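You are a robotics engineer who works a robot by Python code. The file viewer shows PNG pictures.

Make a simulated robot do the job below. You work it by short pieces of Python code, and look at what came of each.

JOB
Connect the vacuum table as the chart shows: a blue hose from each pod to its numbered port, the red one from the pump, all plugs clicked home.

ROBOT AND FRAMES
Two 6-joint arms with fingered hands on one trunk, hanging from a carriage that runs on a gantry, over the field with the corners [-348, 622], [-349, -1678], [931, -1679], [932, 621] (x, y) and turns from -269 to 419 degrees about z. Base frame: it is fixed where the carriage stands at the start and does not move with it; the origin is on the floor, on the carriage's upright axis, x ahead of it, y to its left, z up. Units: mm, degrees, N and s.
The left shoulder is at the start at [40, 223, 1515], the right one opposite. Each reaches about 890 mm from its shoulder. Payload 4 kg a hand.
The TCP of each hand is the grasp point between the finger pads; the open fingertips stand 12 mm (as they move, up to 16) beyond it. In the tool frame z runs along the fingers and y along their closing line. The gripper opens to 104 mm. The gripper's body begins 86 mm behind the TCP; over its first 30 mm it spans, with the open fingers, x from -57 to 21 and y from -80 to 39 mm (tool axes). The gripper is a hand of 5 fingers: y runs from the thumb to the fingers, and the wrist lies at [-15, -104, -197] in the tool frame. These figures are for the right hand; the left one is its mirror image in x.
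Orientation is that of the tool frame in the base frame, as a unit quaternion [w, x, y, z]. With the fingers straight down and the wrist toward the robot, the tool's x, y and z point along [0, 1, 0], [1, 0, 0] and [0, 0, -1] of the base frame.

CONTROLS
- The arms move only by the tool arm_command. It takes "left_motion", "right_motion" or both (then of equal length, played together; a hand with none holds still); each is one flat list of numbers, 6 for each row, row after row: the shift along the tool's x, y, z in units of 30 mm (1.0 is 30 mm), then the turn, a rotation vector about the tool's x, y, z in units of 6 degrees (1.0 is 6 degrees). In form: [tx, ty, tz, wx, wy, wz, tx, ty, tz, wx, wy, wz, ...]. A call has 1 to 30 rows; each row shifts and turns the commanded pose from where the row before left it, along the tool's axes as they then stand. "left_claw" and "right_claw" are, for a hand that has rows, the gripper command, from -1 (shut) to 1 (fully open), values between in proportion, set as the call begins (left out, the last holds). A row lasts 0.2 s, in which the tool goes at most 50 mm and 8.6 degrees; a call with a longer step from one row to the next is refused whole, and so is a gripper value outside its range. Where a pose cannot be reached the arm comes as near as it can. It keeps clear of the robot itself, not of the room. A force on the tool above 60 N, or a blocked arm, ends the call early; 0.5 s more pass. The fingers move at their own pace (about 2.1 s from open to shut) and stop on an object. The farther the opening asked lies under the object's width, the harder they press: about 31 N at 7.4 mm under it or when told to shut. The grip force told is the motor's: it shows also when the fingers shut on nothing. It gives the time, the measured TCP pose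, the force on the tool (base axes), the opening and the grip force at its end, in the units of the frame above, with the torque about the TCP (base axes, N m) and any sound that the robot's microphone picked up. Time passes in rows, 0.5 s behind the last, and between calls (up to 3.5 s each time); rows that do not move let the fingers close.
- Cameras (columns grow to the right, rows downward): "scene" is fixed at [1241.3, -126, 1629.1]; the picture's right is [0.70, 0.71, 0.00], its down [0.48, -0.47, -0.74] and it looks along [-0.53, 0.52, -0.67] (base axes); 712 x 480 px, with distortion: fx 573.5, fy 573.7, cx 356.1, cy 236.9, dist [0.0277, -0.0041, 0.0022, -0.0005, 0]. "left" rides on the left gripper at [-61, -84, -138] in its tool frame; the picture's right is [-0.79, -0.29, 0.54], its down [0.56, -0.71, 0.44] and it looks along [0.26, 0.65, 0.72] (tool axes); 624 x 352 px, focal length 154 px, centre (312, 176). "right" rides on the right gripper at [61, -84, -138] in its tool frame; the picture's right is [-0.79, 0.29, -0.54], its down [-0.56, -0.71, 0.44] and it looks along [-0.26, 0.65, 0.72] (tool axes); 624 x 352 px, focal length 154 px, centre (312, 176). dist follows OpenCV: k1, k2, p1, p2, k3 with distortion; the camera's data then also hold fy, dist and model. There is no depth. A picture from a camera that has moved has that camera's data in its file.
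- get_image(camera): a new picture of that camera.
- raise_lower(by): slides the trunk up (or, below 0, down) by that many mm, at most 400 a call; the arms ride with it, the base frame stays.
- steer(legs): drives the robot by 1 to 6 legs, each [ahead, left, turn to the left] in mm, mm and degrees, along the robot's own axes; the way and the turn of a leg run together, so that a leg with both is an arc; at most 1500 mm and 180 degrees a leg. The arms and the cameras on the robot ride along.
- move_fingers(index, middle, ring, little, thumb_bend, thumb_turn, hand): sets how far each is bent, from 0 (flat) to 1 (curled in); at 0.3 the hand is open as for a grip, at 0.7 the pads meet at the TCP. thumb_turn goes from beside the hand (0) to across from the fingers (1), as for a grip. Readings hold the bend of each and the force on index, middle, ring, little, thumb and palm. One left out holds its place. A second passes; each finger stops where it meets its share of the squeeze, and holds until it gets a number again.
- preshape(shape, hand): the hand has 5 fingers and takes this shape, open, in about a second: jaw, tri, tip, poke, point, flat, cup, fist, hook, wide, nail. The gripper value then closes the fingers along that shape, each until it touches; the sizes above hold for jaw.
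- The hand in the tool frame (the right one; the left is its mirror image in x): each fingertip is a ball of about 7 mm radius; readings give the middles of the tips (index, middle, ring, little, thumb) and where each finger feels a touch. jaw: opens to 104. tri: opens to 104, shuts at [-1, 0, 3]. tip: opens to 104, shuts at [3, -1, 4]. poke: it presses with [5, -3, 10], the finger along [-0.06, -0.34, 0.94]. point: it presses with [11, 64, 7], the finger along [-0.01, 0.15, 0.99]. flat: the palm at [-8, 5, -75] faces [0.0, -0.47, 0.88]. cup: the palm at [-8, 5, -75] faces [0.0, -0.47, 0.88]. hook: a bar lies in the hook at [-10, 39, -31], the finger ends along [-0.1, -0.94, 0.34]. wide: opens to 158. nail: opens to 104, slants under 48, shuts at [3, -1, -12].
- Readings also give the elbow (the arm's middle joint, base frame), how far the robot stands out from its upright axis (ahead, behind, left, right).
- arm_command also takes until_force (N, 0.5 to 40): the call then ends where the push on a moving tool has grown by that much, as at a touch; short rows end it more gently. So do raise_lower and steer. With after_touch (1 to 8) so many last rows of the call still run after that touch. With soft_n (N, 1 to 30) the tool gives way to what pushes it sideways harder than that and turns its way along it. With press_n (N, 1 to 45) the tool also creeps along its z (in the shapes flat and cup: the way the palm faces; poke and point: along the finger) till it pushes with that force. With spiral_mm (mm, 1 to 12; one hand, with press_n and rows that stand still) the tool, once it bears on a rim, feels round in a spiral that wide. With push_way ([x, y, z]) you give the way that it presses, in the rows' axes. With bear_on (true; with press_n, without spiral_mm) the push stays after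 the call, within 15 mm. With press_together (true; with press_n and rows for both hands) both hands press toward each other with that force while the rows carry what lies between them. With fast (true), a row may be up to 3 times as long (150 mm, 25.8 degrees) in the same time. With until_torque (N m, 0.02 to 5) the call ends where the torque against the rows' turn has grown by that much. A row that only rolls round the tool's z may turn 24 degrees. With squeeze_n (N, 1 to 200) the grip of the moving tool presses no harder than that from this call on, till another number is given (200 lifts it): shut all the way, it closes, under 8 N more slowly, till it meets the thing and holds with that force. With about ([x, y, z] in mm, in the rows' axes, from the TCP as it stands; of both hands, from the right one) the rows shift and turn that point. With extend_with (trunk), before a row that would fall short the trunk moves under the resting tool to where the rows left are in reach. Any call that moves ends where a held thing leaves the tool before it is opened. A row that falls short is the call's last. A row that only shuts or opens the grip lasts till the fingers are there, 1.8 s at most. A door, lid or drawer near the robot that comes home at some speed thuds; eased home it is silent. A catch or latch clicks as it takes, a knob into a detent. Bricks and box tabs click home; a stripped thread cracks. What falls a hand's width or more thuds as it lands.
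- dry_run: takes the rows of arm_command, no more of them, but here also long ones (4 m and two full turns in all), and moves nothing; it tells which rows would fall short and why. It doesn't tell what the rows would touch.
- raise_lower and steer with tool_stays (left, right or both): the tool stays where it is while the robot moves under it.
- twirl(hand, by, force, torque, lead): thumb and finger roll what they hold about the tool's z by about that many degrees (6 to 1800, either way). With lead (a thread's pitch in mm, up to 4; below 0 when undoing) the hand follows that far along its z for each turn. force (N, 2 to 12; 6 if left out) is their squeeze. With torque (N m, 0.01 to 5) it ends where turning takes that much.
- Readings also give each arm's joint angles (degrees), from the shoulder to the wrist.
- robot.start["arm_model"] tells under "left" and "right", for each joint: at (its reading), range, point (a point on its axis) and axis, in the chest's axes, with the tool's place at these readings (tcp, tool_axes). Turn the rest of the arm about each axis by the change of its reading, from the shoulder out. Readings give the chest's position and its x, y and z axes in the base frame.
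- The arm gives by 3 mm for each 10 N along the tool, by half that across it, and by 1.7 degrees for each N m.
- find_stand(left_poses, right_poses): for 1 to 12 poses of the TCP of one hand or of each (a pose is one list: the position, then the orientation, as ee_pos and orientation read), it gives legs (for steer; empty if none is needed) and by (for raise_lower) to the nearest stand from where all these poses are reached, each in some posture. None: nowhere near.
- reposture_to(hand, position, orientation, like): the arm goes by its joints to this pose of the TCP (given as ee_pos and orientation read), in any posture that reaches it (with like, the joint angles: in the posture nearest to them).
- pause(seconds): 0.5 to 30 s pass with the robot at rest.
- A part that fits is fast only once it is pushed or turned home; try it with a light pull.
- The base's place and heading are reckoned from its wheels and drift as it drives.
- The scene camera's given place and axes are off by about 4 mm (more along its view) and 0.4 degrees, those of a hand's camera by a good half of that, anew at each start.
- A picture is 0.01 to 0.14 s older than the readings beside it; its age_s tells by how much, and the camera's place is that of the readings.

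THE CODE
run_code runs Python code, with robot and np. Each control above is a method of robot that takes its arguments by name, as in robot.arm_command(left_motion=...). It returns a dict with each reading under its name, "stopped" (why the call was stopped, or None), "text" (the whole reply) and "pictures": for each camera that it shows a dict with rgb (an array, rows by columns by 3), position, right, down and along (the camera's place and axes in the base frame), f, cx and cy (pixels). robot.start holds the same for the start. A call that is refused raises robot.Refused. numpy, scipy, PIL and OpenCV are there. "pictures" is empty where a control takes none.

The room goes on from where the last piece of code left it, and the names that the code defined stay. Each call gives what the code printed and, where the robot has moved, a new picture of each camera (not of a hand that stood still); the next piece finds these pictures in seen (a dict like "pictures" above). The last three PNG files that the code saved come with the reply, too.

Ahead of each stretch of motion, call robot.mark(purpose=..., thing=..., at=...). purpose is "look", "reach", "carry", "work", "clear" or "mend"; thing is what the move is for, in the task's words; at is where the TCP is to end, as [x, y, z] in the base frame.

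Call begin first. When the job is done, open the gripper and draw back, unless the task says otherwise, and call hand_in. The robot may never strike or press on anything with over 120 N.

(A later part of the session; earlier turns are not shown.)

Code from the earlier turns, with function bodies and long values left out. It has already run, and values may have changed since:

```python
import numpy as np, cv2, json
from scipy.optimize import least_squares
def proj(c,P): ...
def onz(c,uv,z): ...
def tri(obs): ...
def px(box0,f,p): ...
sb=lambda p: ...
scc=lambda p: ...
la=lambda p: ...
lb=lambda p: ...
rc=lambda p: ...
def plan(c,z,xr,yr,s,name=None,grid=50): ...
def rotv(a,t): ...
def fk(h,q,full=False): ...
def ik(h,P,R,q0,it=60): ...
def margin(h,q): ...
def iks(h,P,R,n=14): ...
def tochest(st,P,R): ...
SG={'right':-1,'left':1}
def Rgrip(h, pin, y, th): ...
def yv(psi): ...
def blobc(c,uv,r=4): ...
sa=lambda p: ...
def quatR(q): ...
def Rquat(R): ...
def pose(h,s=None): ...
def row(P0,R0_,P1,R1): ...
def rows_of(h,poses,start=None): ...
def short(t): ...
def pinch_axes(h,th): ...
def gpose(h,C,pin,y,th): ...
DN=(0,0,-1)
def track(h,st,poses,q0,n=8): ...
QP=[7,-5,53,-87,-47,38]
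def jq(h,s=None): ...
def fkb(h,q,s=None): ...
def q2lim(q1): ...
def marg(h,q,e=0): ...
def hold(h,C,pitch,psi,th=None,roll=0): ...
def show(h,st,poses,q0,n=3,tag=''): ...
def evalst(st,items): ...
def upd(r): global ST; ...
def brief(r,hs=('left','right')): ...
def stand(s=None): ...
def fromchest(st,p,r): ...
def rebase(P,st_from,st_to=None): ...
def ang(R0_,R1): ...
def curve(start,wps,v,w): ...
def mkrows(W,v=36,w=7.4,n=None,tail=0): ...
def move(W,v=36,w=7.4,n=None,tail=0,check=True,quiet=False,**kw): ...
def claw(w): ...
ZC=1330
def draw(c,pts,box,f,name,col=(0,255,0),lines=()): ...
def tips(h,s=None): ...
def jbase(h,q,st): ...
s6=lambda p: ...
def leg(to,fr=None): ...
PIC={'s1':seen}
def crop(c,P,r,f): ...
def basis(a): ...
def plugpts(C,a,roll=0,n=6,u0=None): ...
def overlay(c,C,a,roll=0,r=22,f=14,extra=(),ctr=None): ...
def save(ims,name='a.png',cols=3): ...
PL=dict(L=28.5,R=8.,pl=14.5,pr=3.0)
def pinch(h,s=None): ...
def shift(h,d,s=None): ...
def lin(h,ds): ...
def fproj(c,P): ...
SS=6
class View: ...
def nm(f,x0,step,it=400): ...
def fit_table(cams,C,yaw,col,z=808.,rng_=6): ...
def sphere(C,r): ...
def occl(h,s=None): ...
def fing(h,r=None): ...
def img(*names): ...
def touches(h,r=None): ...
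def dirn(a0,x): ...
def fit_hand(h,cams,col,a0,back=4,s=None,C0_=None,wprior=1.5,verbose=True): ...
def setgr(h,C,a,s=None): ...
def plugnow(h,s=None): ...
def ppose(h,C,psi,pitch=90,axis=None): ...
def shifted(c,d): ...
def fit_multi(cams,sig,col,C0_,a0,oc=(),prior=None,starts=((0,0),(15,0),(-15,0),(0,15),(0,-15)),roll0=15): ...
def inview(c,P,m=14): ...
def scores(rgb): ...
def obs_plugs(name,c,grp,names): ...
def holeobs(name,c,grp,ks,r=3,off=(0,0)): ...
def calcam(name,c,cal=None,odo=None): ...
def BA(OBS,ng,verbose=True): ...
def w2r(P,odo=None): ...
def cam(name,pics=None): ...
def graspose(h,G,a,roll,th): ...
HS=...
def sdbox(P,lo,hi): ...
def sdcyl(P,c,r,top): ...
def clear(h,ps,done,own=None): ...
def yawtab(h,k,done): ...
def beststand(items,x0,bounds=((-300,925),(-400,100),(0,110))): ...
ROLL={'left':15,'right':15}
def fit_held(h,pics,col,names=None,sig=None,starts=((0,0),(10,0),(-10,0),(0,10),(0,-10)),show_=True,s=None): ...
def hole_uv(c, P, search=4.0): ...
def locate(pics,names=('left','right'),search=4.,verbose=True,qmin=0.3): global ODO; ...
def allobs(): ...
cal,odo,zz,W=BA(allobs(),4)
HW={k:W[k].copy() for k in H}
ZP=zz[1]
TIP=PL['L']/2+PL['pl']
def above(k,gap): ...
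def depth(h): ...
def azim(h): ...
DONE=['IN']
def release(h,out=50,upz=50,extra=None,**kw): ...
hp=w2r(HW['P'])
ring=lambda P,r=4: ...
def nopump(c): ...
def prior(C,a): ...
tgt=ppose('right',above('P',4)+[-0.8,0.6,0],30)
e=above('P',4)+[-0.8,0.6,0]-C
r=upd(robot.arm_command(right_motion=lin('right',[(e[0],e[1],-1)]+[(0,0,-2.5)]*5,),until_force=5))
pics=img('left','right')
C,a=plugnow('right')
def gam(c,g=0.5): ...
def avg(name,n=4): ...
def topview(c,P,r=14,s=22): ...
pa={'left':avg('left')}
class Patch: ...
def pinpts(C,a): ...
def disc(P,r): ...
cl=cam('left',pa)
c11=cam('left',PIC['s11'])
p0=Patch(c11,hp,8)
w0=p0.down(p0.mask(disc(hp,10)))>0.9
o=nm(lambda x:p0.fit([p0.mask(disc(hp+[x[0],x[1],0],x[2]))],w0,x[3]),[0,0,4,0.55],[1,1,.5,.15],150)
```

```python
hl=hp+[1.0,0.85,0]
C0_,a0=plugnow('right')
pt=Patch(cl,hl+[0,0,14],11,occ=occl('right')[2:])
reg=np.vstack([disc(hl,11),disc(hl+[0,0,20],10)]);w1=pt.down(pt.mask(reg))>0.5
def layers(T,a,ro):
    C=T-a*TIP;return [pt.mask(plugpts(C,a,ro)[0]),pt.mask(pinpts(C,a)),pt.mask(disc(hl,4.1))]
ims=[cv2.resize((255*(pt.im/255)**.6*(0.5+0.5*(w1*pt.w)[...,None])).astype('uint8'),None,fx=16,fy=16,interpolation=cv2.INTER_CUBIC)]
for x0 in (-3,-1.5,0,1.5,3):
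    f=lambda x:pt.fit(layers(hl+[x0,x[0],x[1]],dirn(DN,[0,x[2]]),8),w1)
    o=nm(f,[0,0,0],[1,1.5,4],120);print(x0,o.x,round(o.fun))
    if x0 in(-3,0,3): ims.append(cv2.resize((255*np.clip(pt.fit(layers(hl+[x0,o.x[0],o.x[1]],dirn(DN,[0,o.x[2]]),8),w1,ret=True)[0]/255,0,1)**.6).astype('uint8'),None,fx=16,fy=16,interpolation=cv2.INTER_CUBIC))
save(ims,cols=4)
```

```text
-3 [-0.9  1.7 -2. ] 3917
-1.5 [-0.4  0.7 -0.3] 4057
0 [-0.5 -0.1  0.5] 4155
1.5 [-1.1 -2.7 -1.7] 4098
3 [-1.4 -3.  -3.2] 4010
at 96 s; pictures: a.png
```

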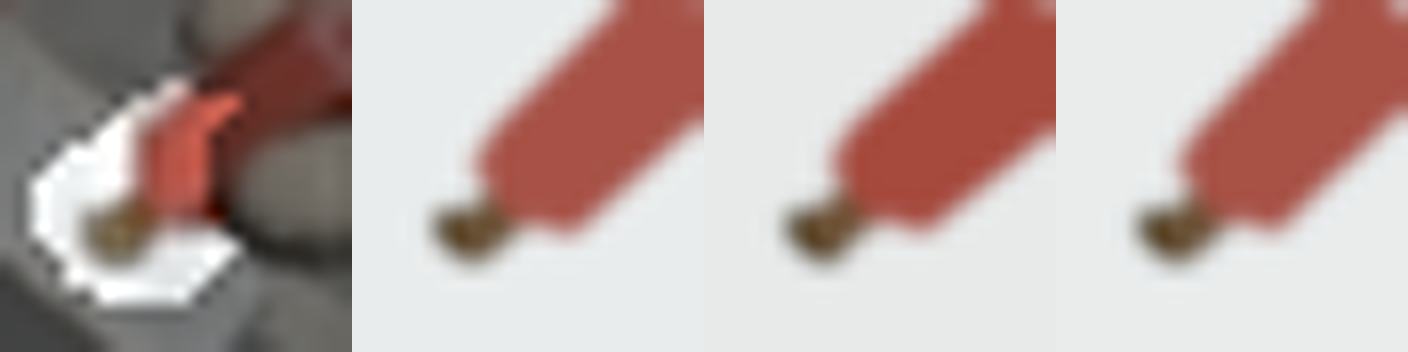

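```python
robot.mark(purpose='mend',thing='red hose plug into the pump port',at=np.round(pose('right')[0]+[2,0,-6]).tolist())
r=upd(robot.arm_command(right_motion=lin('right',[(0.8,0.2,2.0),(1.2,0.3,0)])));print(r['right_ee_pos'])
r=upd(robot.arm_command(right_motion=lin('right',[(0,0,-2.5)]*5,),until_force=5));brief(r,['right']);fing('right');print('depth',depth('right'))
pics=img('left','right');C,a=plugnow('right')
save([overlay(cam('right',pics),C,a,8,r=22,f=13),overlay(gam(cam('left',pics),.7),C,a,8,r=22,f=13,extra=ring(hl))],cols=2)
```

```text
[1245.7, 606.1, 872.5]
t 98.9 stopped: stopped in row 4 (right hand): the force on the tool changed by as much as was asked; the commanded pose now lies on the row's line, as far along as the tool got | base [851.2, 35.6, 65.8] chest [850.4, 38.5, 1330.3]
  right pos [1246.0, 605.1, 869.9] F [0.6, 0.1, 1.2] M [-0.01, 0.03, 0.0] w 11.2 grip 15.5 ff [14.7, 0.0, 0.1, 0.1, 14.6, 0.1] q [ 27.   -9.7  66.8  -0.5 -49.1  55.1]
   > right_touch: [[4.9, 7.3, 3.2], -, -, -, [1.1, -6.4, 3.1]]
   > right joints allow a turn about the tool's z of: [70.0, -80.0]
   > stopped in row 4 (right hand): the force on the tool changed by as much as was asked; the commanded pose now lies on the row's line, as far along as the tool got
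right tips [ 5.2 10.9  4.1] [  0.5 -11.9   3.2] bend [0.68, 1.0, 1.0, 1.0, 0.66, 1.0] ff [14.7, 0.0, 0.1, 0.1, 14.6, 0.1] w 11.2 grip 15.5 ['right_touch: [[4.9, 7.3, 3.2], -, -, -, [1.1, -6.4, 3.1]]']
depth 0.9514736618465349
at 99 s; pictures: scene, a.png
```

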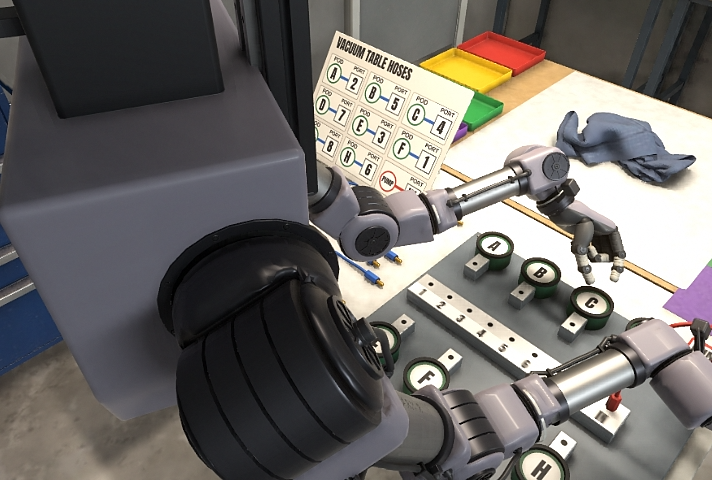

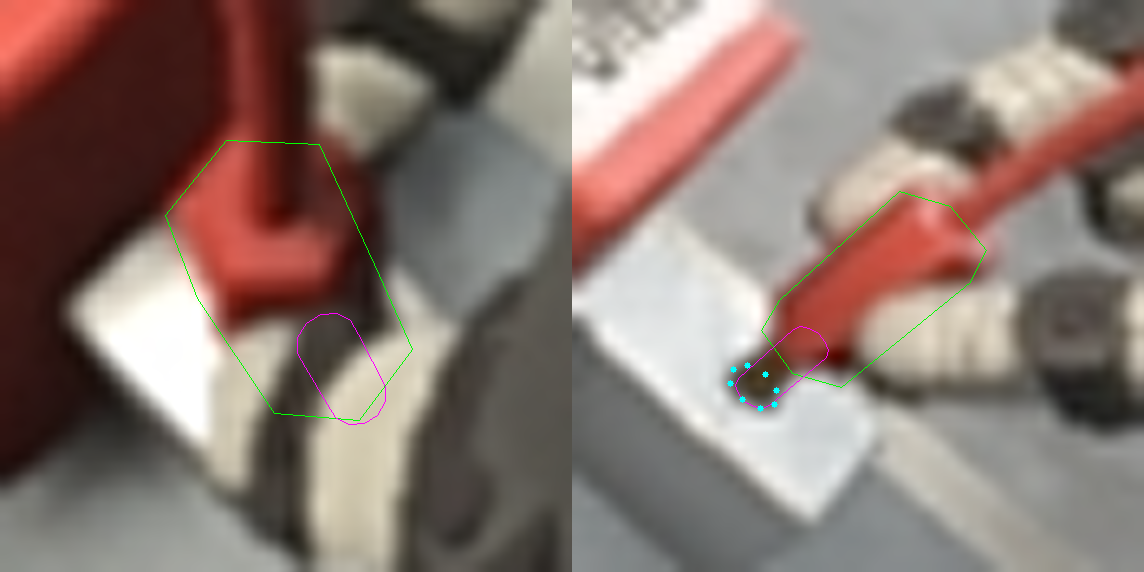

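```python
PIC['s14']=pics
cr=cam('right',pics);cl=cam('left',pics)
_,o1=crop(cr,C,22,13);_,o2=crop(cl,C,22,13)
u1=px(o1,13,(279,213));u2=px(o2,13,(957-572,224))
print('rear tri',tri([(cr,u1),(cl,u2)]),'hole',hp,hl)
for z in (879,881,883): print(z,onz(cr,u1,z)-hp,onz(cl,u2,z)-hl)
print('tips mid',tips('right')[[0,4]].mean(0)-hp,'touch mid',(pose('right')[0]+pose('right')[1]@((touches('right')[0]+touches('right')[4])/2))-hp)
print(hole_uv(cr,w2r(HW['D']),2)[2],hole_uv(cr,w2r(HW['C']),2)[1:],cr['position']-hp)
g=gam(cr,0.6);im,o=crop(g,C,16,24);save([im,crop(gam(cl,.8),C,16,24)[0]])
```

```text
rear tri (array([1243.8,  608.2,  884.3]), [[-0.2, -0.5], [0.1, 0.3]]) hole [1241.1  609.5  839.8] [1242.1  610.4  839.8]
879 [ 3.2  0.7 39.2] [ 9.9 -2.3 39.2]
881 [ 2.9 -0.3 41.2] [ 7.  -2.1 41.2]
883 [ 2.6 -1.3 43.2] [ 4.2 -1.9 43.2]
tips mid [ 2.1 -0.8 29.4] touch mid [ 3.1 -0.5 29.7]
[-1.   0.5] (0, None) [-18.9 -73.  188.5]
at 99 s; pictures: a.png
```

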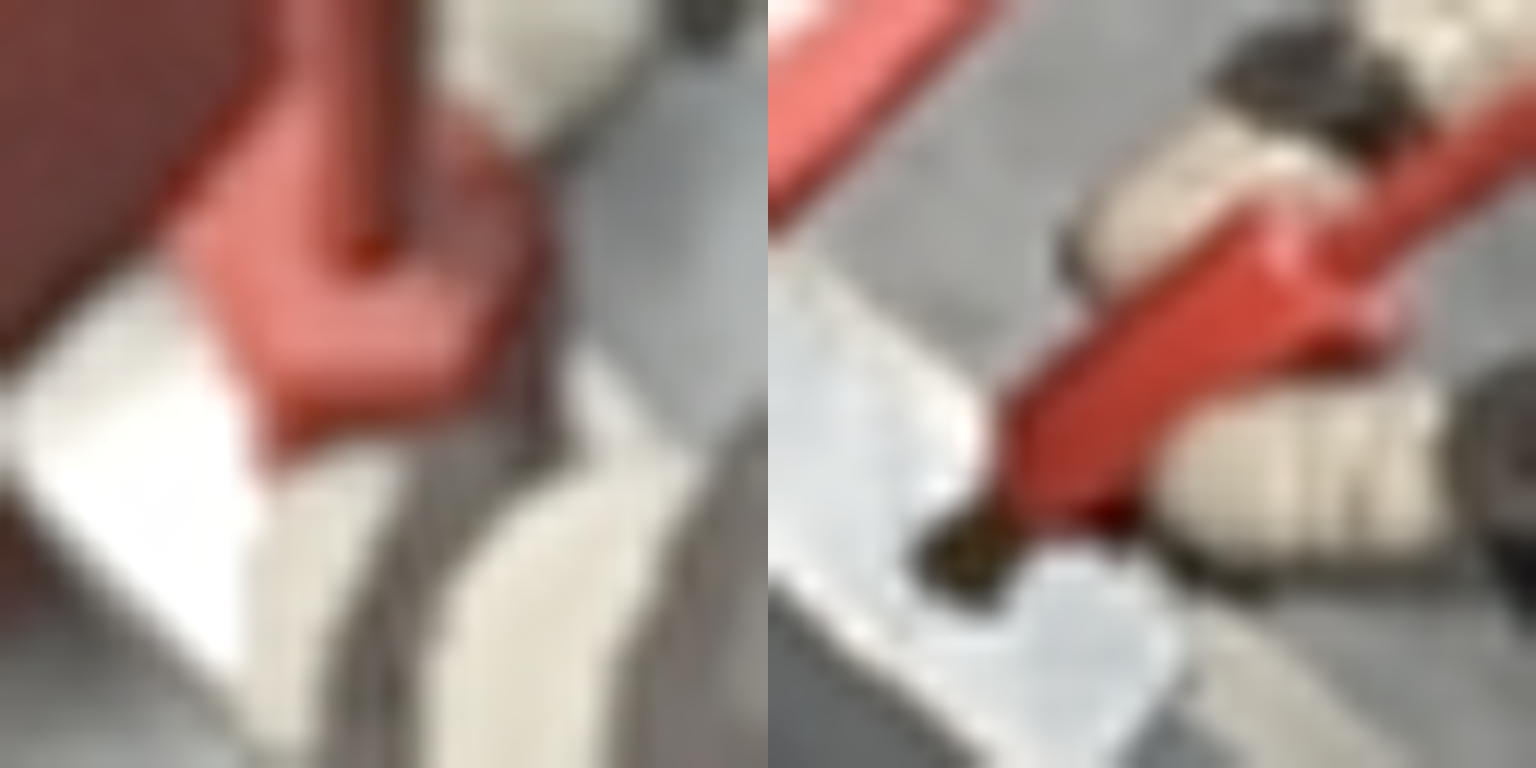

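```python
robot.mark(purpose='mend',thing='red hose plug into the pump port',at=np.round(pose('right')[0]+[0,0,7]).tolist())
r=upd(robot.arm_command(right_motion=lin('right',[(0,0,4),(0,0,4)]),right_claw=-1,squeeze_n=22));brief(r,['right']);fing('right')
pics={n:avg(n,3) for n in('left','right')};PIC['s15']=pics
cr=cam('right',pics);cl=cam('left',pics);C,a=plugnow('right')
i1,o1=crop(gam(cr,.6),C,16,24);i2,o2=crop(gam(cl,.7),C-[0,0,8],16,24);print(o1,o2,C,a*100);save([i1,i2])
```

```text
t 99.7 stopped: None | base [851.2, 35.6, 65.8] chest [850.2, 38.5, 1330.4]
  right pos [1245.3, 605.3, 877.8] F [1.1, 0.8, -0.8] M [0.03, 0.0, 0.02] w 10.5 grip 21.8 ff [20.8, 0.1, 0.0, 0.0, 20.8, 0.0] q [ 26.8 -10.   68.5  -0.9 -50.7  55.2]
   > right_touch: [[5.1, 6.9, 2.7], -, -, -, [0.8, -7.3, 3.3]]
   > right joints allow a turn about the tool's z of: [80.0, -90.0]
right tips [ 6.6 11.2  3. ] [ -0.8 -10.6   1.8] bend [0.68, 1.0, 1.0, 1.0, 0.66, 1.0] ff [20.8, 0.1, 0.0, 0.0, 20.8, 0.0] w 10.5 grip 21.8 ['right_touch: [[5.1, 6.9, 2.7], -, -, -, [0.8, -7.3, 3.3]]']
(289, 191) (379, 166) [1241.6  609.9  875.5] [  -0.4    0.5 -100. ]
at 100 s; pictures: scene, right, a.png
```

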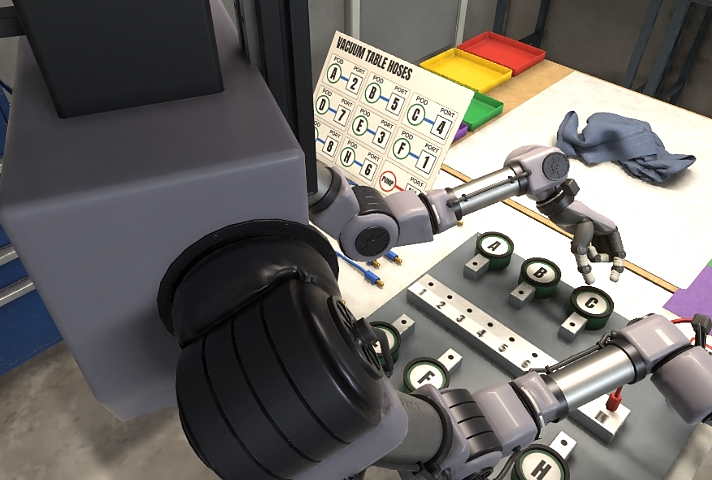

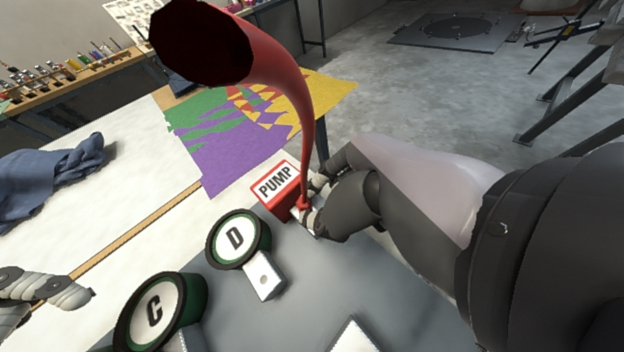

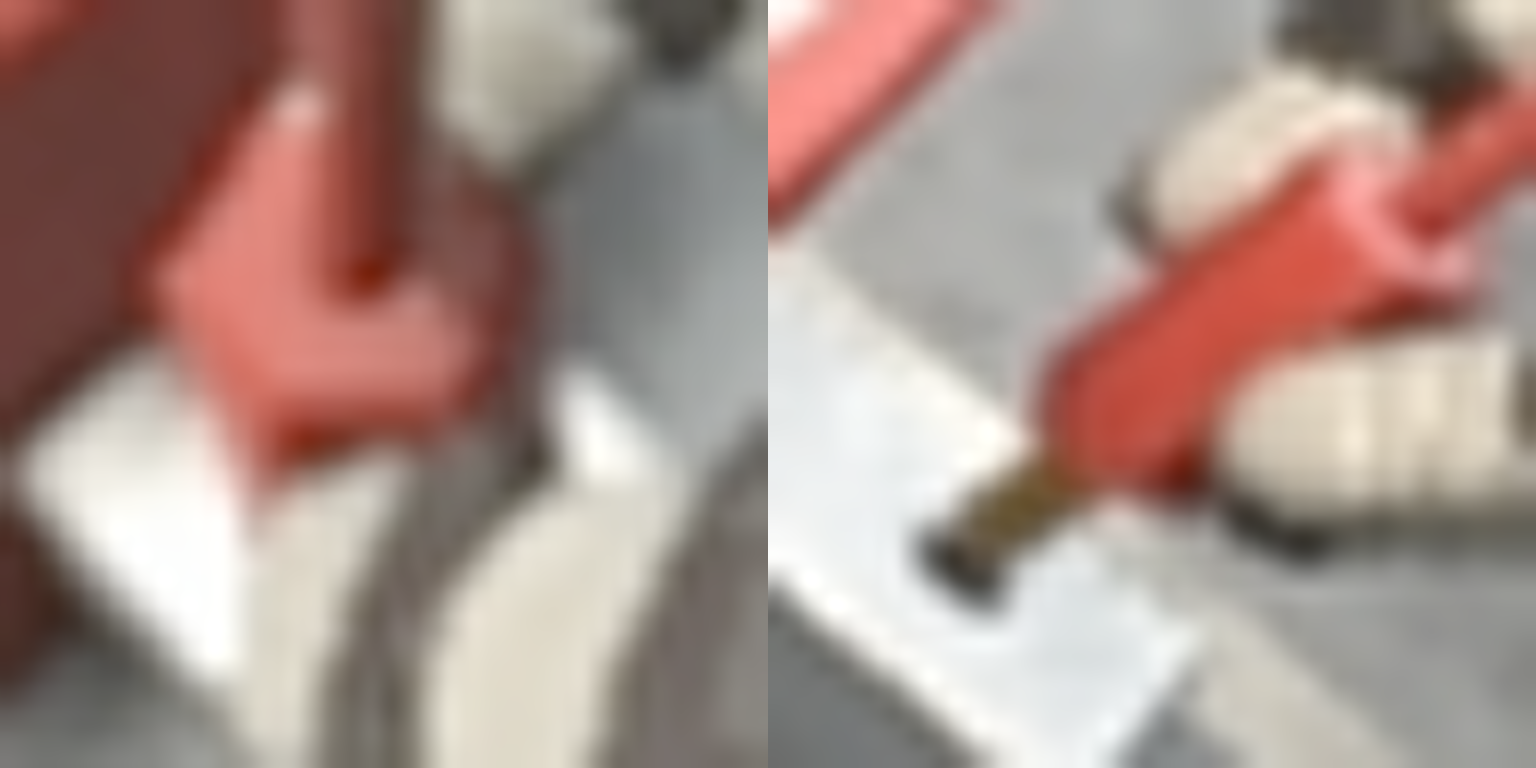

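```python
def boxpts(lo,hi): return np.array([w2r((x,y,z)) for x in(lo[0],hi[0]) for y in(lo[1],hi[1]) for z in(lo[2],hi[2])])
C0_,a0=plugnow('right')
vr=View(dict(cr),C0_,'red',occ=occl('right')[2:],r=24);vl=View(dict(cl),C0_,'red',occ=occl('right')[2:],r=24)
mp=vr.mask(boxpts((1209,634,808),(1275,697,885)))*(1-vr.mask(boxpts((1230,592,ZP),(1252,632,ZP))))
imr=cv2.resize(cr['rgb'][vr.o[1]:vr.o[1]+48,vr.o[0]:vr.o[0]+48],None,fx=SS,fy=SS,interpolation=cv2.INTER_LINEAR)
near=vr.mask(sphere(C0_+[2,-2,14],11.5))
vr.b=vr.b*(1-mp)+mp*near*np.clip((imr[...,0].astype(float)-100)/20,-0.25,1)*(vr.b>0)+mp*np.minimum(vr.b,0)
def f(x):
    a=dirn(DN,x[3:5]);C=x[:3];vl.c['cx']=cl['cx']+x[6];vl.c['cy']=cl['cy']+x[7]
    return -vr.score(C,a,x[5])-2*vl.score(C,a,x[5])+(x[6]**2+x[7]**2)/0.6**2
for st_ in [(0,0),(-6,0),(0,6),(-8,8)]:
    o=nm(f,np.r_[C0_+[1,-1,1],st_,0,0,0],[1.5,1.5,1.5,4,4,10,.5,.5],500);o=nm(f,o.x,[1,1,1,3,3,8,.5,.5],400)
    C=o.x[:3];a=dirn(DN,o.x[3:5]);print(C,a*100,o.x[5:],round(o.fun,1),'tip-hole',C+a*TIP-hp)
save([overlay(gam(cr,.6),C,a,o.x[5],r=16,f=18),overlay(shifted(gam(cl,.7),o.x[6:]),C,a,o.x[5],r=16,f=18,ctr=C-[0,0,8]),cv2.resize(np.repeat(((vr.b+1)*127).astype('uint8')[...,None],3,2),None,fx=2,fy=2)])
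print(hole_uv(cr,w2r(HW['D']),2)[2],[hole_uv(cl,w2r(HW[k]),2)[2] for k in 'DC8'])
```

```text
[1240.8  609.7  877.7] [  0.    7.1 -99.7] [ 8.4  0.  -0. ] -326.2 tip-hole [-0.2  2.2  9.1]
[1240.9  609.6  877.7] [ -1.5   6.5 -99.8] [ 5.  -0.1 -0. ] -326.3 tip-hole [-0.6  1.9  9.2]
[1241.   609.7  878. ] [  0.8   6.9 -99.8] [ 6.7 -0.2  0.2] -326.7 tip-hole [0.2 2.2 9.5]
[1241.   609.8  877.5] [ -0.3   7.  -99.8] [5.7 0.1 0. ] -326.4 tip-hole [-0.2  2.3  9. ]
[-0.9  0.5] [array([0.6, 0.6]), array([0.3, 0.4]), array([ 0.4, -0.1])]
at 100 s; pictures: a.png
```

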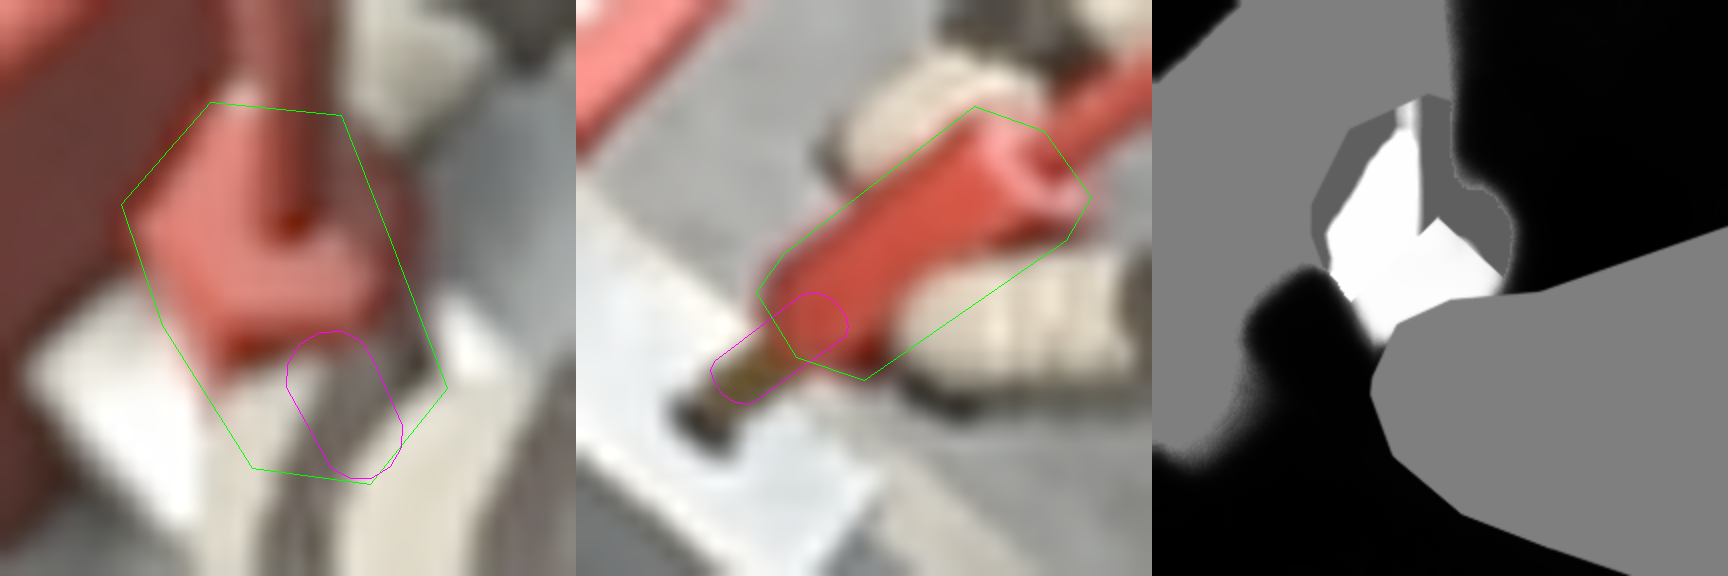

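```python
def hulldist(c,P,uv):
    hh=cv2.convexHull(fproj(c,P).astype('f'));return cv2.pointPolygonTest(hh,(float(uv[0]),float(uv[1])),True)
R_=lambda p:np.array(px((289,191),24,p));L_=lambda p:np.array(px((379,166),24,(p[0]-768,p[1])))
def f(x):
    a=dirn(DN,x[3:5]);C=x[:3];b,p=plugpts(C,a,x[5]);v=fproj(cr,b[:6]);res=[]
    for q in [(150,285),(262,420),(440,415),(540,262)]:
        d=v-R_(q);res+=list(d[np.argmin((d**2).sum(1))]/0.6)
    res+=[hulldist(cr,b,R_(q))/0.35 for q in [(205,400),(250,505),(548,450)]]
    res+=list((fproj(cl,C-a*14.25)[0]-L_((1405,232)))/0.4)
    res+=[hulldist(cl,b,L_(q))/0.4 for q in [(1090,330),(1290,178),(1075,478),(1040,400),(1170,498)]]
    u,w=fproj(cl,[C+a*14,C+a*28]);n=(w-u)/np.linalg.norm(w-u);res+=[np.cross(n,L_((1018,512))-u)/0.2]
    res+=list((fproj(cl,C+a*(TIP-1.5))[0]-L_((990,535)))/1.)
    return np.array(res)
o=least_squares(f,np.r_[C0_+[2,-1,1],-5,5,0],diff_step=None,jac=lambda x:np.array([(f(x+0.05*e)-f(x-0.05*e))/0.1 for e in np.eye(6)]).T)
C=o.x[:3];a=dirn(DN,o.x[3:5]);print(C,a*100,o.x[5],'tip-hole',C+a*TIP-hp,o.fun)
print(np.sqrt(np.diag(np.linalg.inv(o.jac.T@o.jac))))
save([overlay(gam(cr,.6),C,a,o.x[5],r=16,f=18),overlay(gam(cl,.7),C,a,o.x[5],r=16,f=18,ctr=C-[0,0,8])])
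```

```text
[1240.7  608.9  877.5] [ -9.    8.2 -99.3] 17.452251942116455 tip-hole [-3.   1.7  9.1] [ 0.9 -0.4 -0.6  0.4  0.1  0.1 -0.6 -0.1 -0.   1.   1.1 -0.6  0.2  0.2  0.2 -1.2 -0.4  1.5 -0.4  0.7 -0.7]
[0.2 0.2 0.5 1.  0.7 2.2]
at 100 s; pictures: a.png
```

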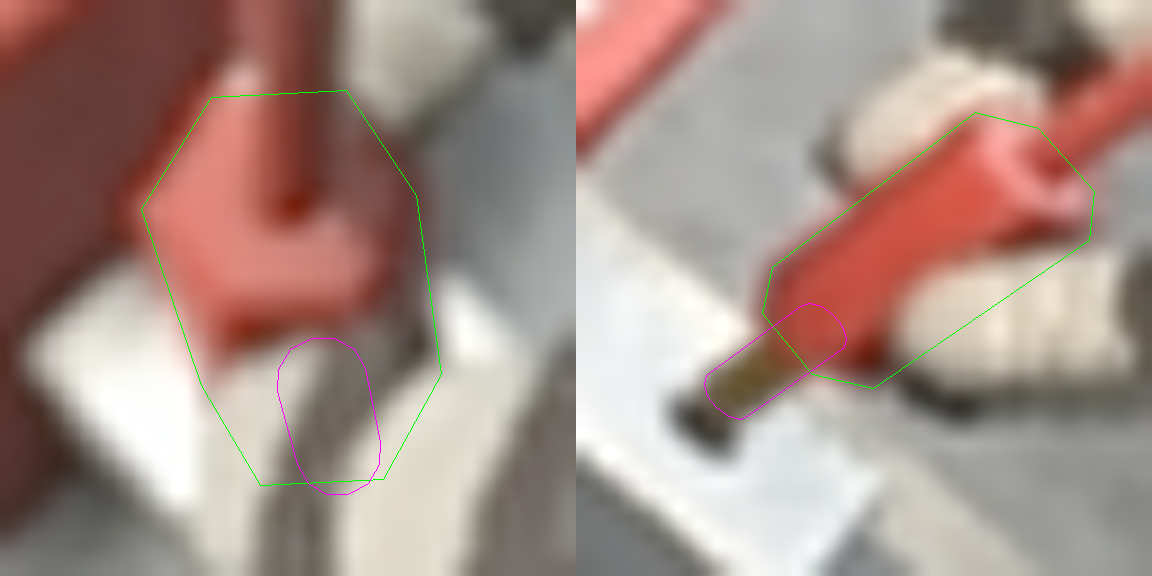

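```python
setgr('right',C,a);ROLL['right']=17
def aim(h,k,psi,gap,off=(0,0)):
    T=above(k,gap)+[off[0],off[1],0];move({h:[ppose(h,T,psi)]},n=2,quiet=True,check=False);return T-plugnow(h)[0]
def descend(h,e,dz,F=5):
    n=int(np.ceil(dz/2.5));r=upd(robot.arm_command(**{h+'_motion':lin(h,[(e[0],e[1],-0.5)]+[(0,0,-dz/n)]*n)},until_force=F));brief(r,[h]);fing(h)
    C,a=plugnow(h);print('depth %.1f'%depth(h),'tip xy',(C+a*TIP)[:2]);return r
robot.mark(purpose='work',thing='red hose plug into the pump port',at=np.round(pose('right')[0]-[0,0,22]).tolist())
e=aim('right','P',30,5,(-0.6,0.7));print(e,hp)
r=descend('right',e,15)
pics=img('left','right');C,a=plugnow('right')
save([overlay(gam(cam('right',pics),.6),C,a,17,r=16,f=18),overlay(gam(cam('left',pics),.7),C,a,17,r=16,f=18,extra=ring(hl))],cols=2)
```

```text
[-0.7 -0.2 -1.5] [1241.1  609.5  839.8]
t 103.4 stopped: stopped in row 7 (right hand): the force on the tool changed by as much as was asked; the commanded pose now lies on the row's line, as far along as the tool got | base [851.2, 35.6, 65.8] chest [850.3, 38.4, 1330.3]
  right pos [1245.3, 607.3, 865.6] F [2.8, 0.0, -2.5] M [0.05, -0.04, 0.01] w 10.4 grip 22.3 ff [22.4, 0.1, 0.0, 0.0, 20.7, 0.0] q [ 28.9 -11.5  63.4  -8.4 -50.6  55.4]
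   > right_touch: [[4.8, 7.4, 3.7], -, -, -, [2.3, -6.8, 3.6]]
   > right joints allow a turn about the tool's z of: [70.0, -90.0]
   > stopped in row 7 (right hand): the force on the tool changed by as much as was asked; the commanded pose now lies on the row's line, as far along as the tool got
right tips [ 6.8 10.8  3.9] [ -0.4 -11.1   1.5] bend [0.68, 1.0, 1.0, 1.0, 0.66, 1.0] ff [22.4, 0.1, 0.0, 0.0, 20.7, 0.0] w 10.4 grip 22.3 ['right_touch: [[4.8, 7.4, 3.7], -, -, -, [2.3, -6.8, 3.6]]']
depth 4.0 tip xy [1240.7  610.6]
at 103 s; pictures: scene, right, a.png
```

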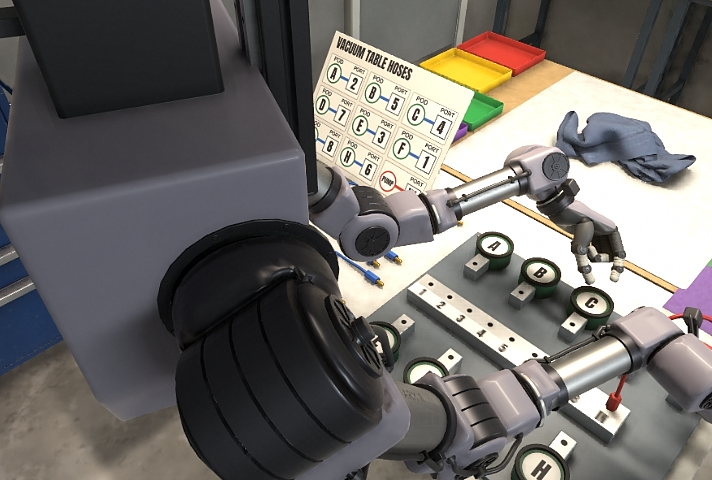

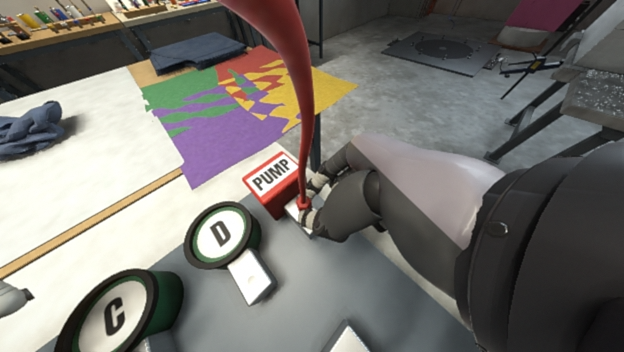

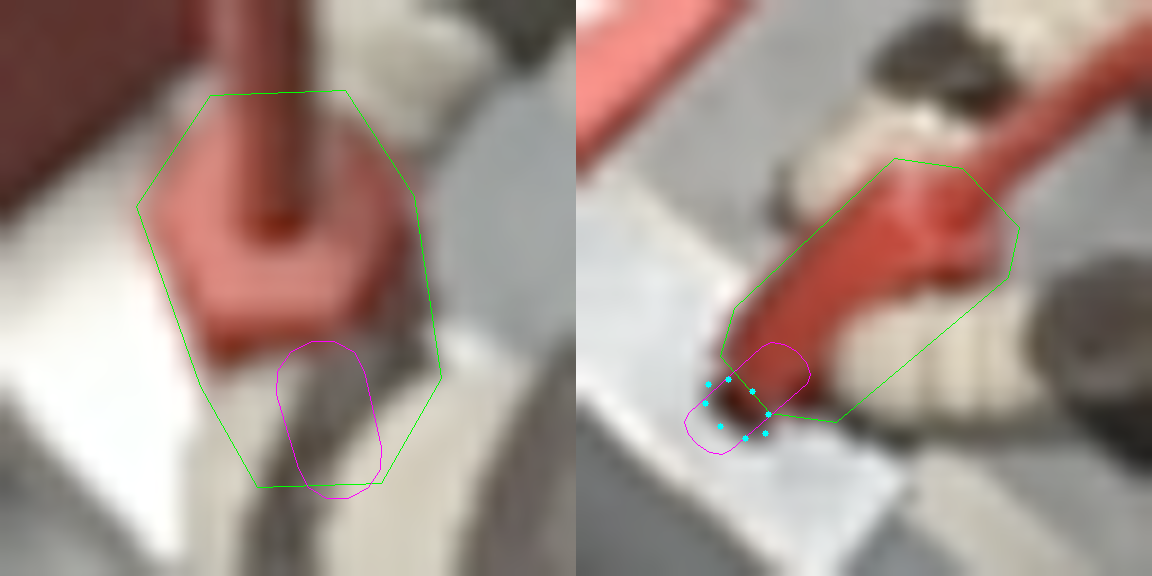

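```python
def press_home(h,sq=28,F=22,dz=None):
    dz=dz or (14.3-depth(h))+10
    n=int(np.ceil(dz/2.0))
    r=upd(robot.arm_command(**{h+'_motion':lin(h,[(0,0,-dz/n)]*n),h+'_claw':-1},squeeze_n=sq,until_force=F));brief(r,[h]);fing(h);print('depth %.1f'%depth(h));return r
r=press_home('right',F=25)
pics=img('left','right');C,a=plugnow('right')
Cs=above('P',-13.6)
save([overlay(gam(cam('right',pics),.6),Cs,DN,17,r=16,f=18),overlay(gam(cam('left',pics),.7),Cs,DN,17,r=16,f=18,extra=ring(hl))],cols=2)
```

```text
t 106.1 stopped: None | base [851.2, 35.6, 65.8] chest [850.4, 38.5, 1330.5]
  right pos [1246.4, 609.2, 856.0] F [-2.8, -7.7, 18.1] M [-0.06, 0.16, -0.07] w 10.5 grip 28.1 ff [24.0, 0.0, 0.0, 0.0, 31.5, 0.1] q [ 29.  -11.2  61.1  -8.  -47.8  55.6]
   > right_touch: [[4.0, 4.9, 2.3], -, -, -, [-0.4, -9.2, 3.0]]
   > right joints allow a turn about the tool's z of: [60.0, -80.0]
   > heard: snap
right tips [5.7 8.8 2.8] [ -1.8 -12.7   2.1] bend [0.7, 1.0, 1.0, 1.0, 0.65, 1.0] ff [24.0, 0.0, 0.0, 0.0, 31.5, 0.1] w 10.5 grip 28.1 ['right_touch: [[4.0, 4.9, 2.3], -, -, -, [-0.4, -9.2, 3.0]]']
depth 13.6
at 106 s; pictures: scene, right, a.png
```

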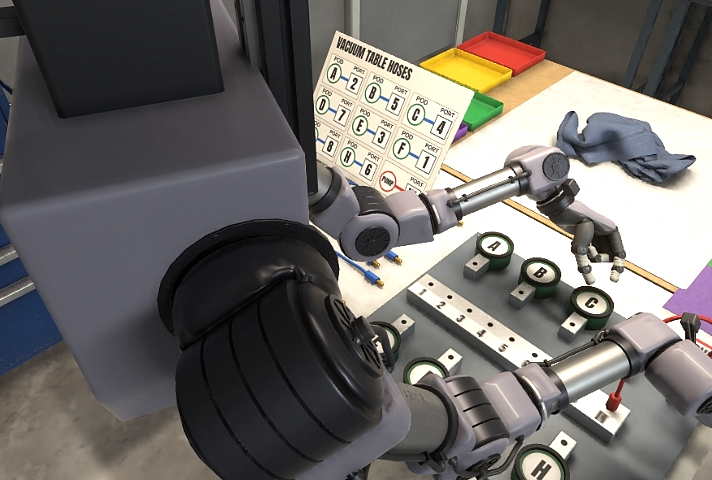

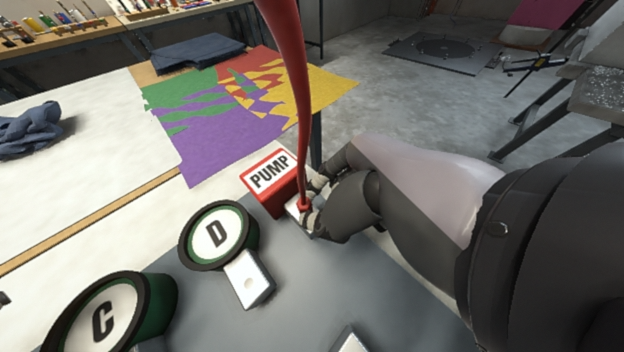

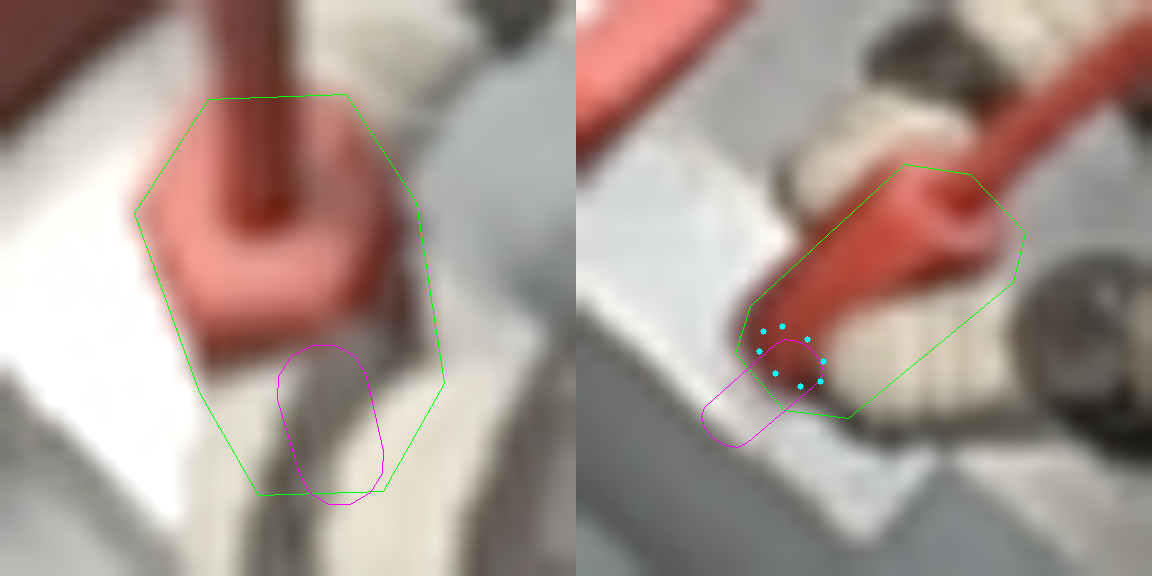

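```python
def pulltest(h,dz=14):
    r=upd(robot.arm_command(**{h+'_motion':lin(h,[(0,0,dz/4)]*4+[(0,0,0)]*2)}))
    print('pull: F',r[h+'_contact_force'],'depth %.1f'%depth(h),[l for l in r['text'].split('\n') if 'heard' in l or 'left the tool' in l]);return r
def letgo(h,w=28):
    r=upd(robot.arm_command(**{h+'_motion':[0.]*6,h+'_claw':claw(w)}));print('open',r[h+'_gripper_width'],r['time_s'])
    if r[h+'_gripper_width']<w-5: r=upd(robot.arm_command(**{h+'_motion':[0.]*12}));print('open',r[h+'_gripper_width'])
    o=pose(h)[1]@np.array([0,0,-1.]);o[2]=0;return o/np.linalg.norm(o)
robot.mark(purpose='work',thing='red hose plug in the pump port, light pull',at=np.round(pose('right')[0]+[0,0,3]).tolist())
pulltest('right',15)
robot.mark(purpose='clear',thing='red hose',at=[1310,420,930])
o=letgo('right');print(o)
Rr=hold('right',(1320,420,930),90,55)
show('right',stand(),[pose('right'),shift('right',o*25+[0,0,10]),hold('right',(1300,530,905),90,40),Rr],jq('right'))
move({'right':[shift('right',o*25+[0,0,10]),hold('right',(1300,530,905),90,40),Rr]},v=30)
DONE+=['P']
```

```text
pull: F [-0.7, 2.9, -6.0] depth 10.8 []
open 30.3 109.8
[ 0.7 -0.7  0. ]
 right (850.2, 38.4, 65.92639391063311, 1330.4) min margin 3.9 first [ 28.8 -11.7  62.2  -8.5 -49.5  55.6] last [  5.6  20.5 106.7  37.5 -66.6  43.2]
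t 112.1 stopped: None | base [851.2, 35.6, 65.8] chest [850.2, 38.6, 1330.4]
  right pos [1326.1, 417.4, 933.2] F [0.5, -0.2, -0.1] M [-0.02, -0.01, 0.04] w 30.3 grip 0.0 ff [0.0, 0.1, 0.1, 0.1, 0.0, 0.0] q [  6.1  20.7 106.6  37.5 -66.8  42.7]
   > right joints allow a turn about the tool's z of: [70.0, -130.0]
at 112 s; pictures: scene, right
```

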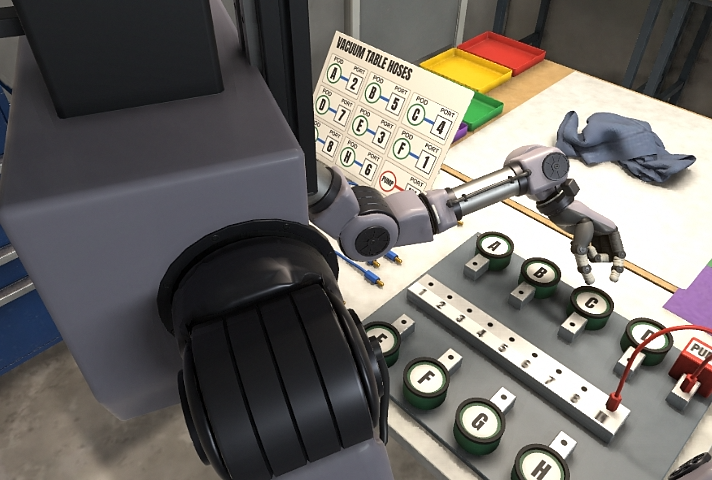

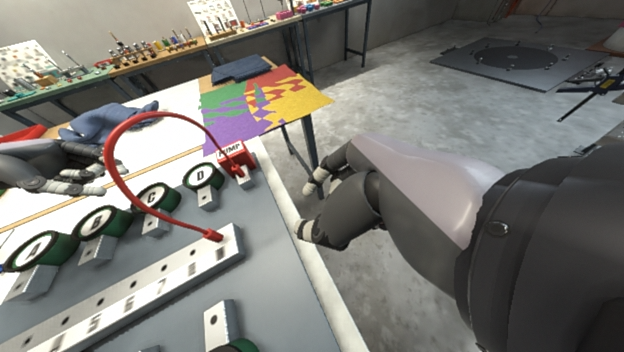

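```python
PIC['s16']=seen
ims=[]
for k in('IN','P'):
    for n in('scene','right'):
        ims.append(overlay(gam(cam(n),.8),above(k,-13.6),DN,17,r=18,f=10))
save(ims,cols=4)
print({k:W[k] for k in W if k[0]=='b'})
def flat(h,G,yaw,th,roll=0): return graspose(h,G,yv(yaw),roll,th)
for th in (33,38):
  for st in [(380,-330,90,ZC),(400,-340,90,ZC),(420,-350,90,ZC),(400,-360,90,ZC)]:
    show('right',st,[flat('right',(683,292,z),0,th) for z in (840,808)],QP,tag=str(th))
    q,e=ik('right',*tochest(st,*flat('right',(683,292,808),0,th)),QP);pts,axs=jbase('right',q,st)
    print('    housing low',(pts[4]-95*axs[4]*np.sign(axs[4][2]))-[0,0,30*np.sqrt(1-axs[4][2]**2)])
```

```text
{'b1L': array([279.2, 274.7, 807.1]), 'b1R': array([686.8, 291.2, 807.1]), 'b2L': array([253.8, 326.3, 807.1]), 'b2R': array([661.7, 325.8, 807.1]), 'b3L': array([277.9, 366.3, 807.1]), 'b3R': array([685.6, 365.7, 807.1]), 'b5L': array([296.6, 454.5, 807.1]), 'b5R': array([703.9, 452.7, 807.1]), 'b6L': array([254.4, 487. , 807.1]), 'b6R': array([661.5, 486.4, 807.1]), 'b7L': array([278.6, 527.2, 807.1]), 'b7R': array([685.5, 526.2, 807.1]), 'b8L': array([235.9, 560.5, 807.1]), 'b8R': array([642.8, 568.5, 807.1])}
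33 right (380, -330, 90, 1330) min margin 6.2 first [ 27.6  -9.   37.7 -91.8 -55.1  46.7] last [ 31.4  -7.9  24.9 -96.9 -55.   57.6]
    housing low [517.9 135.2 817.6]
33 right (400, -340, 90, 1330) min margin 4.2 first [ 31.  -10.4  31.5 -93.9 -56.7  50.1] last [ 36.9  -9.1  14.7 -99.7 -57.2  63.2]
    housing low [524.  129.9 820.1]
33 right (420, -350, 90, 1330) min margin -50.0 first [ 35.5 -11.7  23.2 -96.1 -58.5  54.5] last [ 33.6 -11.3  22.  -98.4 -57.8  58.2]
    housing low [534.9 136.  842.1]
33 right (400, -360, 90, 1330) min margin -50.0 first [ 37.9  -9.6  19.5 -95.9 -57.   56.2] last [ 33.8  -9.5  22.6 -97.3 -55.9  57.4]
    housing low [521.  116.2 828. ]
38 right (380, -330, 90, 1330) min margin 5.8 first [ 26.2  -9.1  42.9 -84.8 -53.1  42.3] last [ 29.   -7.9  32.2 -89.8 -52.1  52.3]
    housing low [514.5 140.7 830.6]
38 right (400, -340, 90, 1330) min margin 5.2 first [ 29.3 -10.5  37.5 -87.2 -54.4  45.5] last [ 32.9  -9.3  25.  -92.4 -53.6  56.4]
    housing low [519.3 136.4 831.6]
38 right (420, -350, 90, 1330) min margin 4.1 first [ 32.9 -11.8  30.8 -89.5 -55.8  49.3] last [ 38.6 -10.4  14.3 -95.5 -55.4  62.6]
    housing low [526.6 130.4 833.9]
38 right (400, -360, 90, 1330) min margin 1.5 first [ 35.   -9.8  27.8 -88.8 -54.2  50.4] last [ 42.9  -8.3   6.6 -97.  -53.8  67. ]
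    housing low [531.7 126.6 836. ]
at 112 s; pictures: a.png
```

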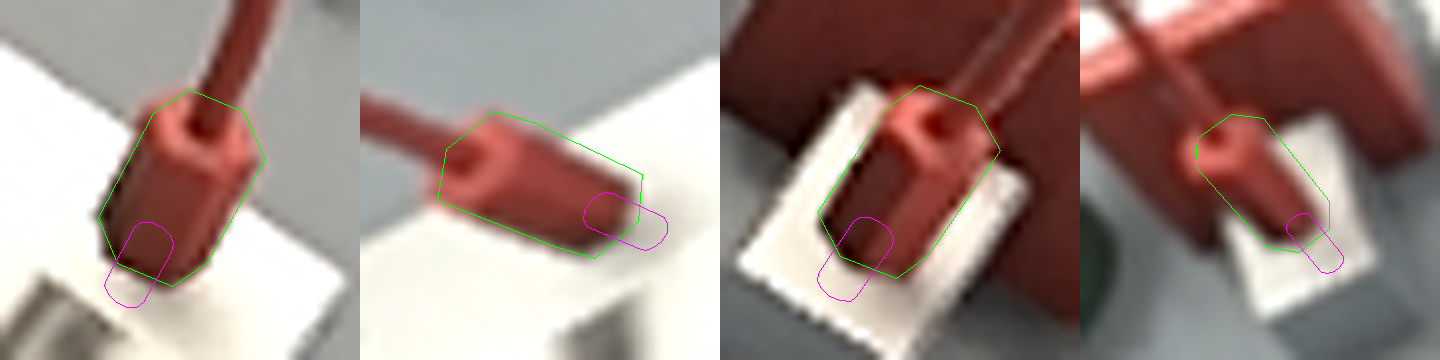

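```python
PAIRS={'P':'IN','G':'8','D':'7','H':'6','B':'5','C':'4','E':'3','A':'2','F':'1'}
def arch(k1,k2):
    A,B=HW[k1]+[0,0,29],HW[k2]+[0,0,29];d=np.linalg.norm(B-A);e=(B-A)/d;t=np.linspace(0,np.pi,25)
    hgt=158-(d-106)*0.22
    return np.array([(A+B)/2-e*(d/2*np.cos(x)+14*np.sin(2*x))+[0,0,hgt*np.sin(x)] for x in t])
def armspheres(h,q,st):
    pts,axs=jbase(h,q,st);P,R=fromchest(st,*fk(h,q))
    fo=pts[4]-axs[4]*((pts[4]-pts[3])@axs[4]);dn=(fo-pts[4])/np.linalg.norm(fo-pts[4])
    S_=[(*(pts[1]+(pts[2]-pts[1])*t),55) for t in(.4,.7,1)]+[(*pts[3],48)]+[(*(pts[3]+(fo-pts[3])*t),36) for t in(.25,.5,.75)]+[(*fo,42),(*(pts[4]+dn*30),45)]
    return np.vstack([np.array(S_),np.c_[P+(HS[:,:3]*[-SG[h],1,1])@R.T,HS[:,3]]])
def chartdist(Sp):
    n=np.array([0,-0.866,0.5]);u=np.array([0,0.5,0.866]);Q=Sp[:,:3]-[443,650,802]
    return (sdbox(np.c_[Q[:,0],Q@u,Q@n],(-210,0,-8),(210,302,2))-Sp[:,3]).min()
def archdist(Sp,skip=()):
    d=[(np.linalg.norm(Sp[:,None,:3]-arch(k,PAIRS[k])[None],axis=2)-Sp[:,3:]-3).min() for k in PAIRS if k in DONE and PAIRS[k] in DONE and k not in skip]
    return min(d+[999])
def legpath(to,fr=None,n=14):
    fr=fr or stand();l=leg(to,fr);out=[]
    for s in np.linspace(0,1,n):
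        t=np.radians(l[2])*s;V=np.array([[np.sin(t),np.cos(t)-1],[1-np.cos(t),np.sin(t)]])/t if abs(t)>1e-6 else np.eye(2)
        d=rotv([0,0,1],fr[2])[:2,:2]@V@np.array(l[:2])*s;out.append((fr[0]+d[0],fr[1]+d[1],fr[2]+l[2]*s,fr[3]))
    return out
def sweep(to,qs=None,fr=None):
    for h in('left','right'):
        q=qs[h] if qs else jq(h);Ss=[armspheres(h,q,s) for s in legpath(to,fr)]
        print(' sweep',h,'chart %.0f'%min(map(chartdist,Ss)),'arches',[int(archdist(s)) for s in Ss][::2],'min %.0f'%min(map(archdist,Ss)),'low %.0f'%(Ss[0][:,2]-Ss[0][:,3]).min())
def drive(to,**kw):
    r=upd(robot.steer(legs=[leg(to)],**kw));brief(r,[]);print(np.round(stand(),1));return r
S1=(390,-325,90,ZC)
sweep(S1)
```

```text
sweep left chart 98 arches [175, 262, 354, 457, 566, 677, 789] min 175 low 909
 sweep right chart 389 arches [150, 72, 66, 145, 243, 341, 443] min 58 low 924
at 112 s; pictures: none, as the robot has not moved
```

```python
robot.mark(purpose='reach',thing='blue hose plug',at=[683,292,930])
drive(S1);print(pinch('left'),pinch('right'))
```

```text
t 115.6 stopped: None | base [390.3, -321.9, 89.4] chest [387.7, -325.0, 1330.3]
[ 387.7 -325.    89.4 1330.3]
[330.  321.8 919.3] [667.8 215.  933.8]
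at 116 s; pictures: scene, right, left
```

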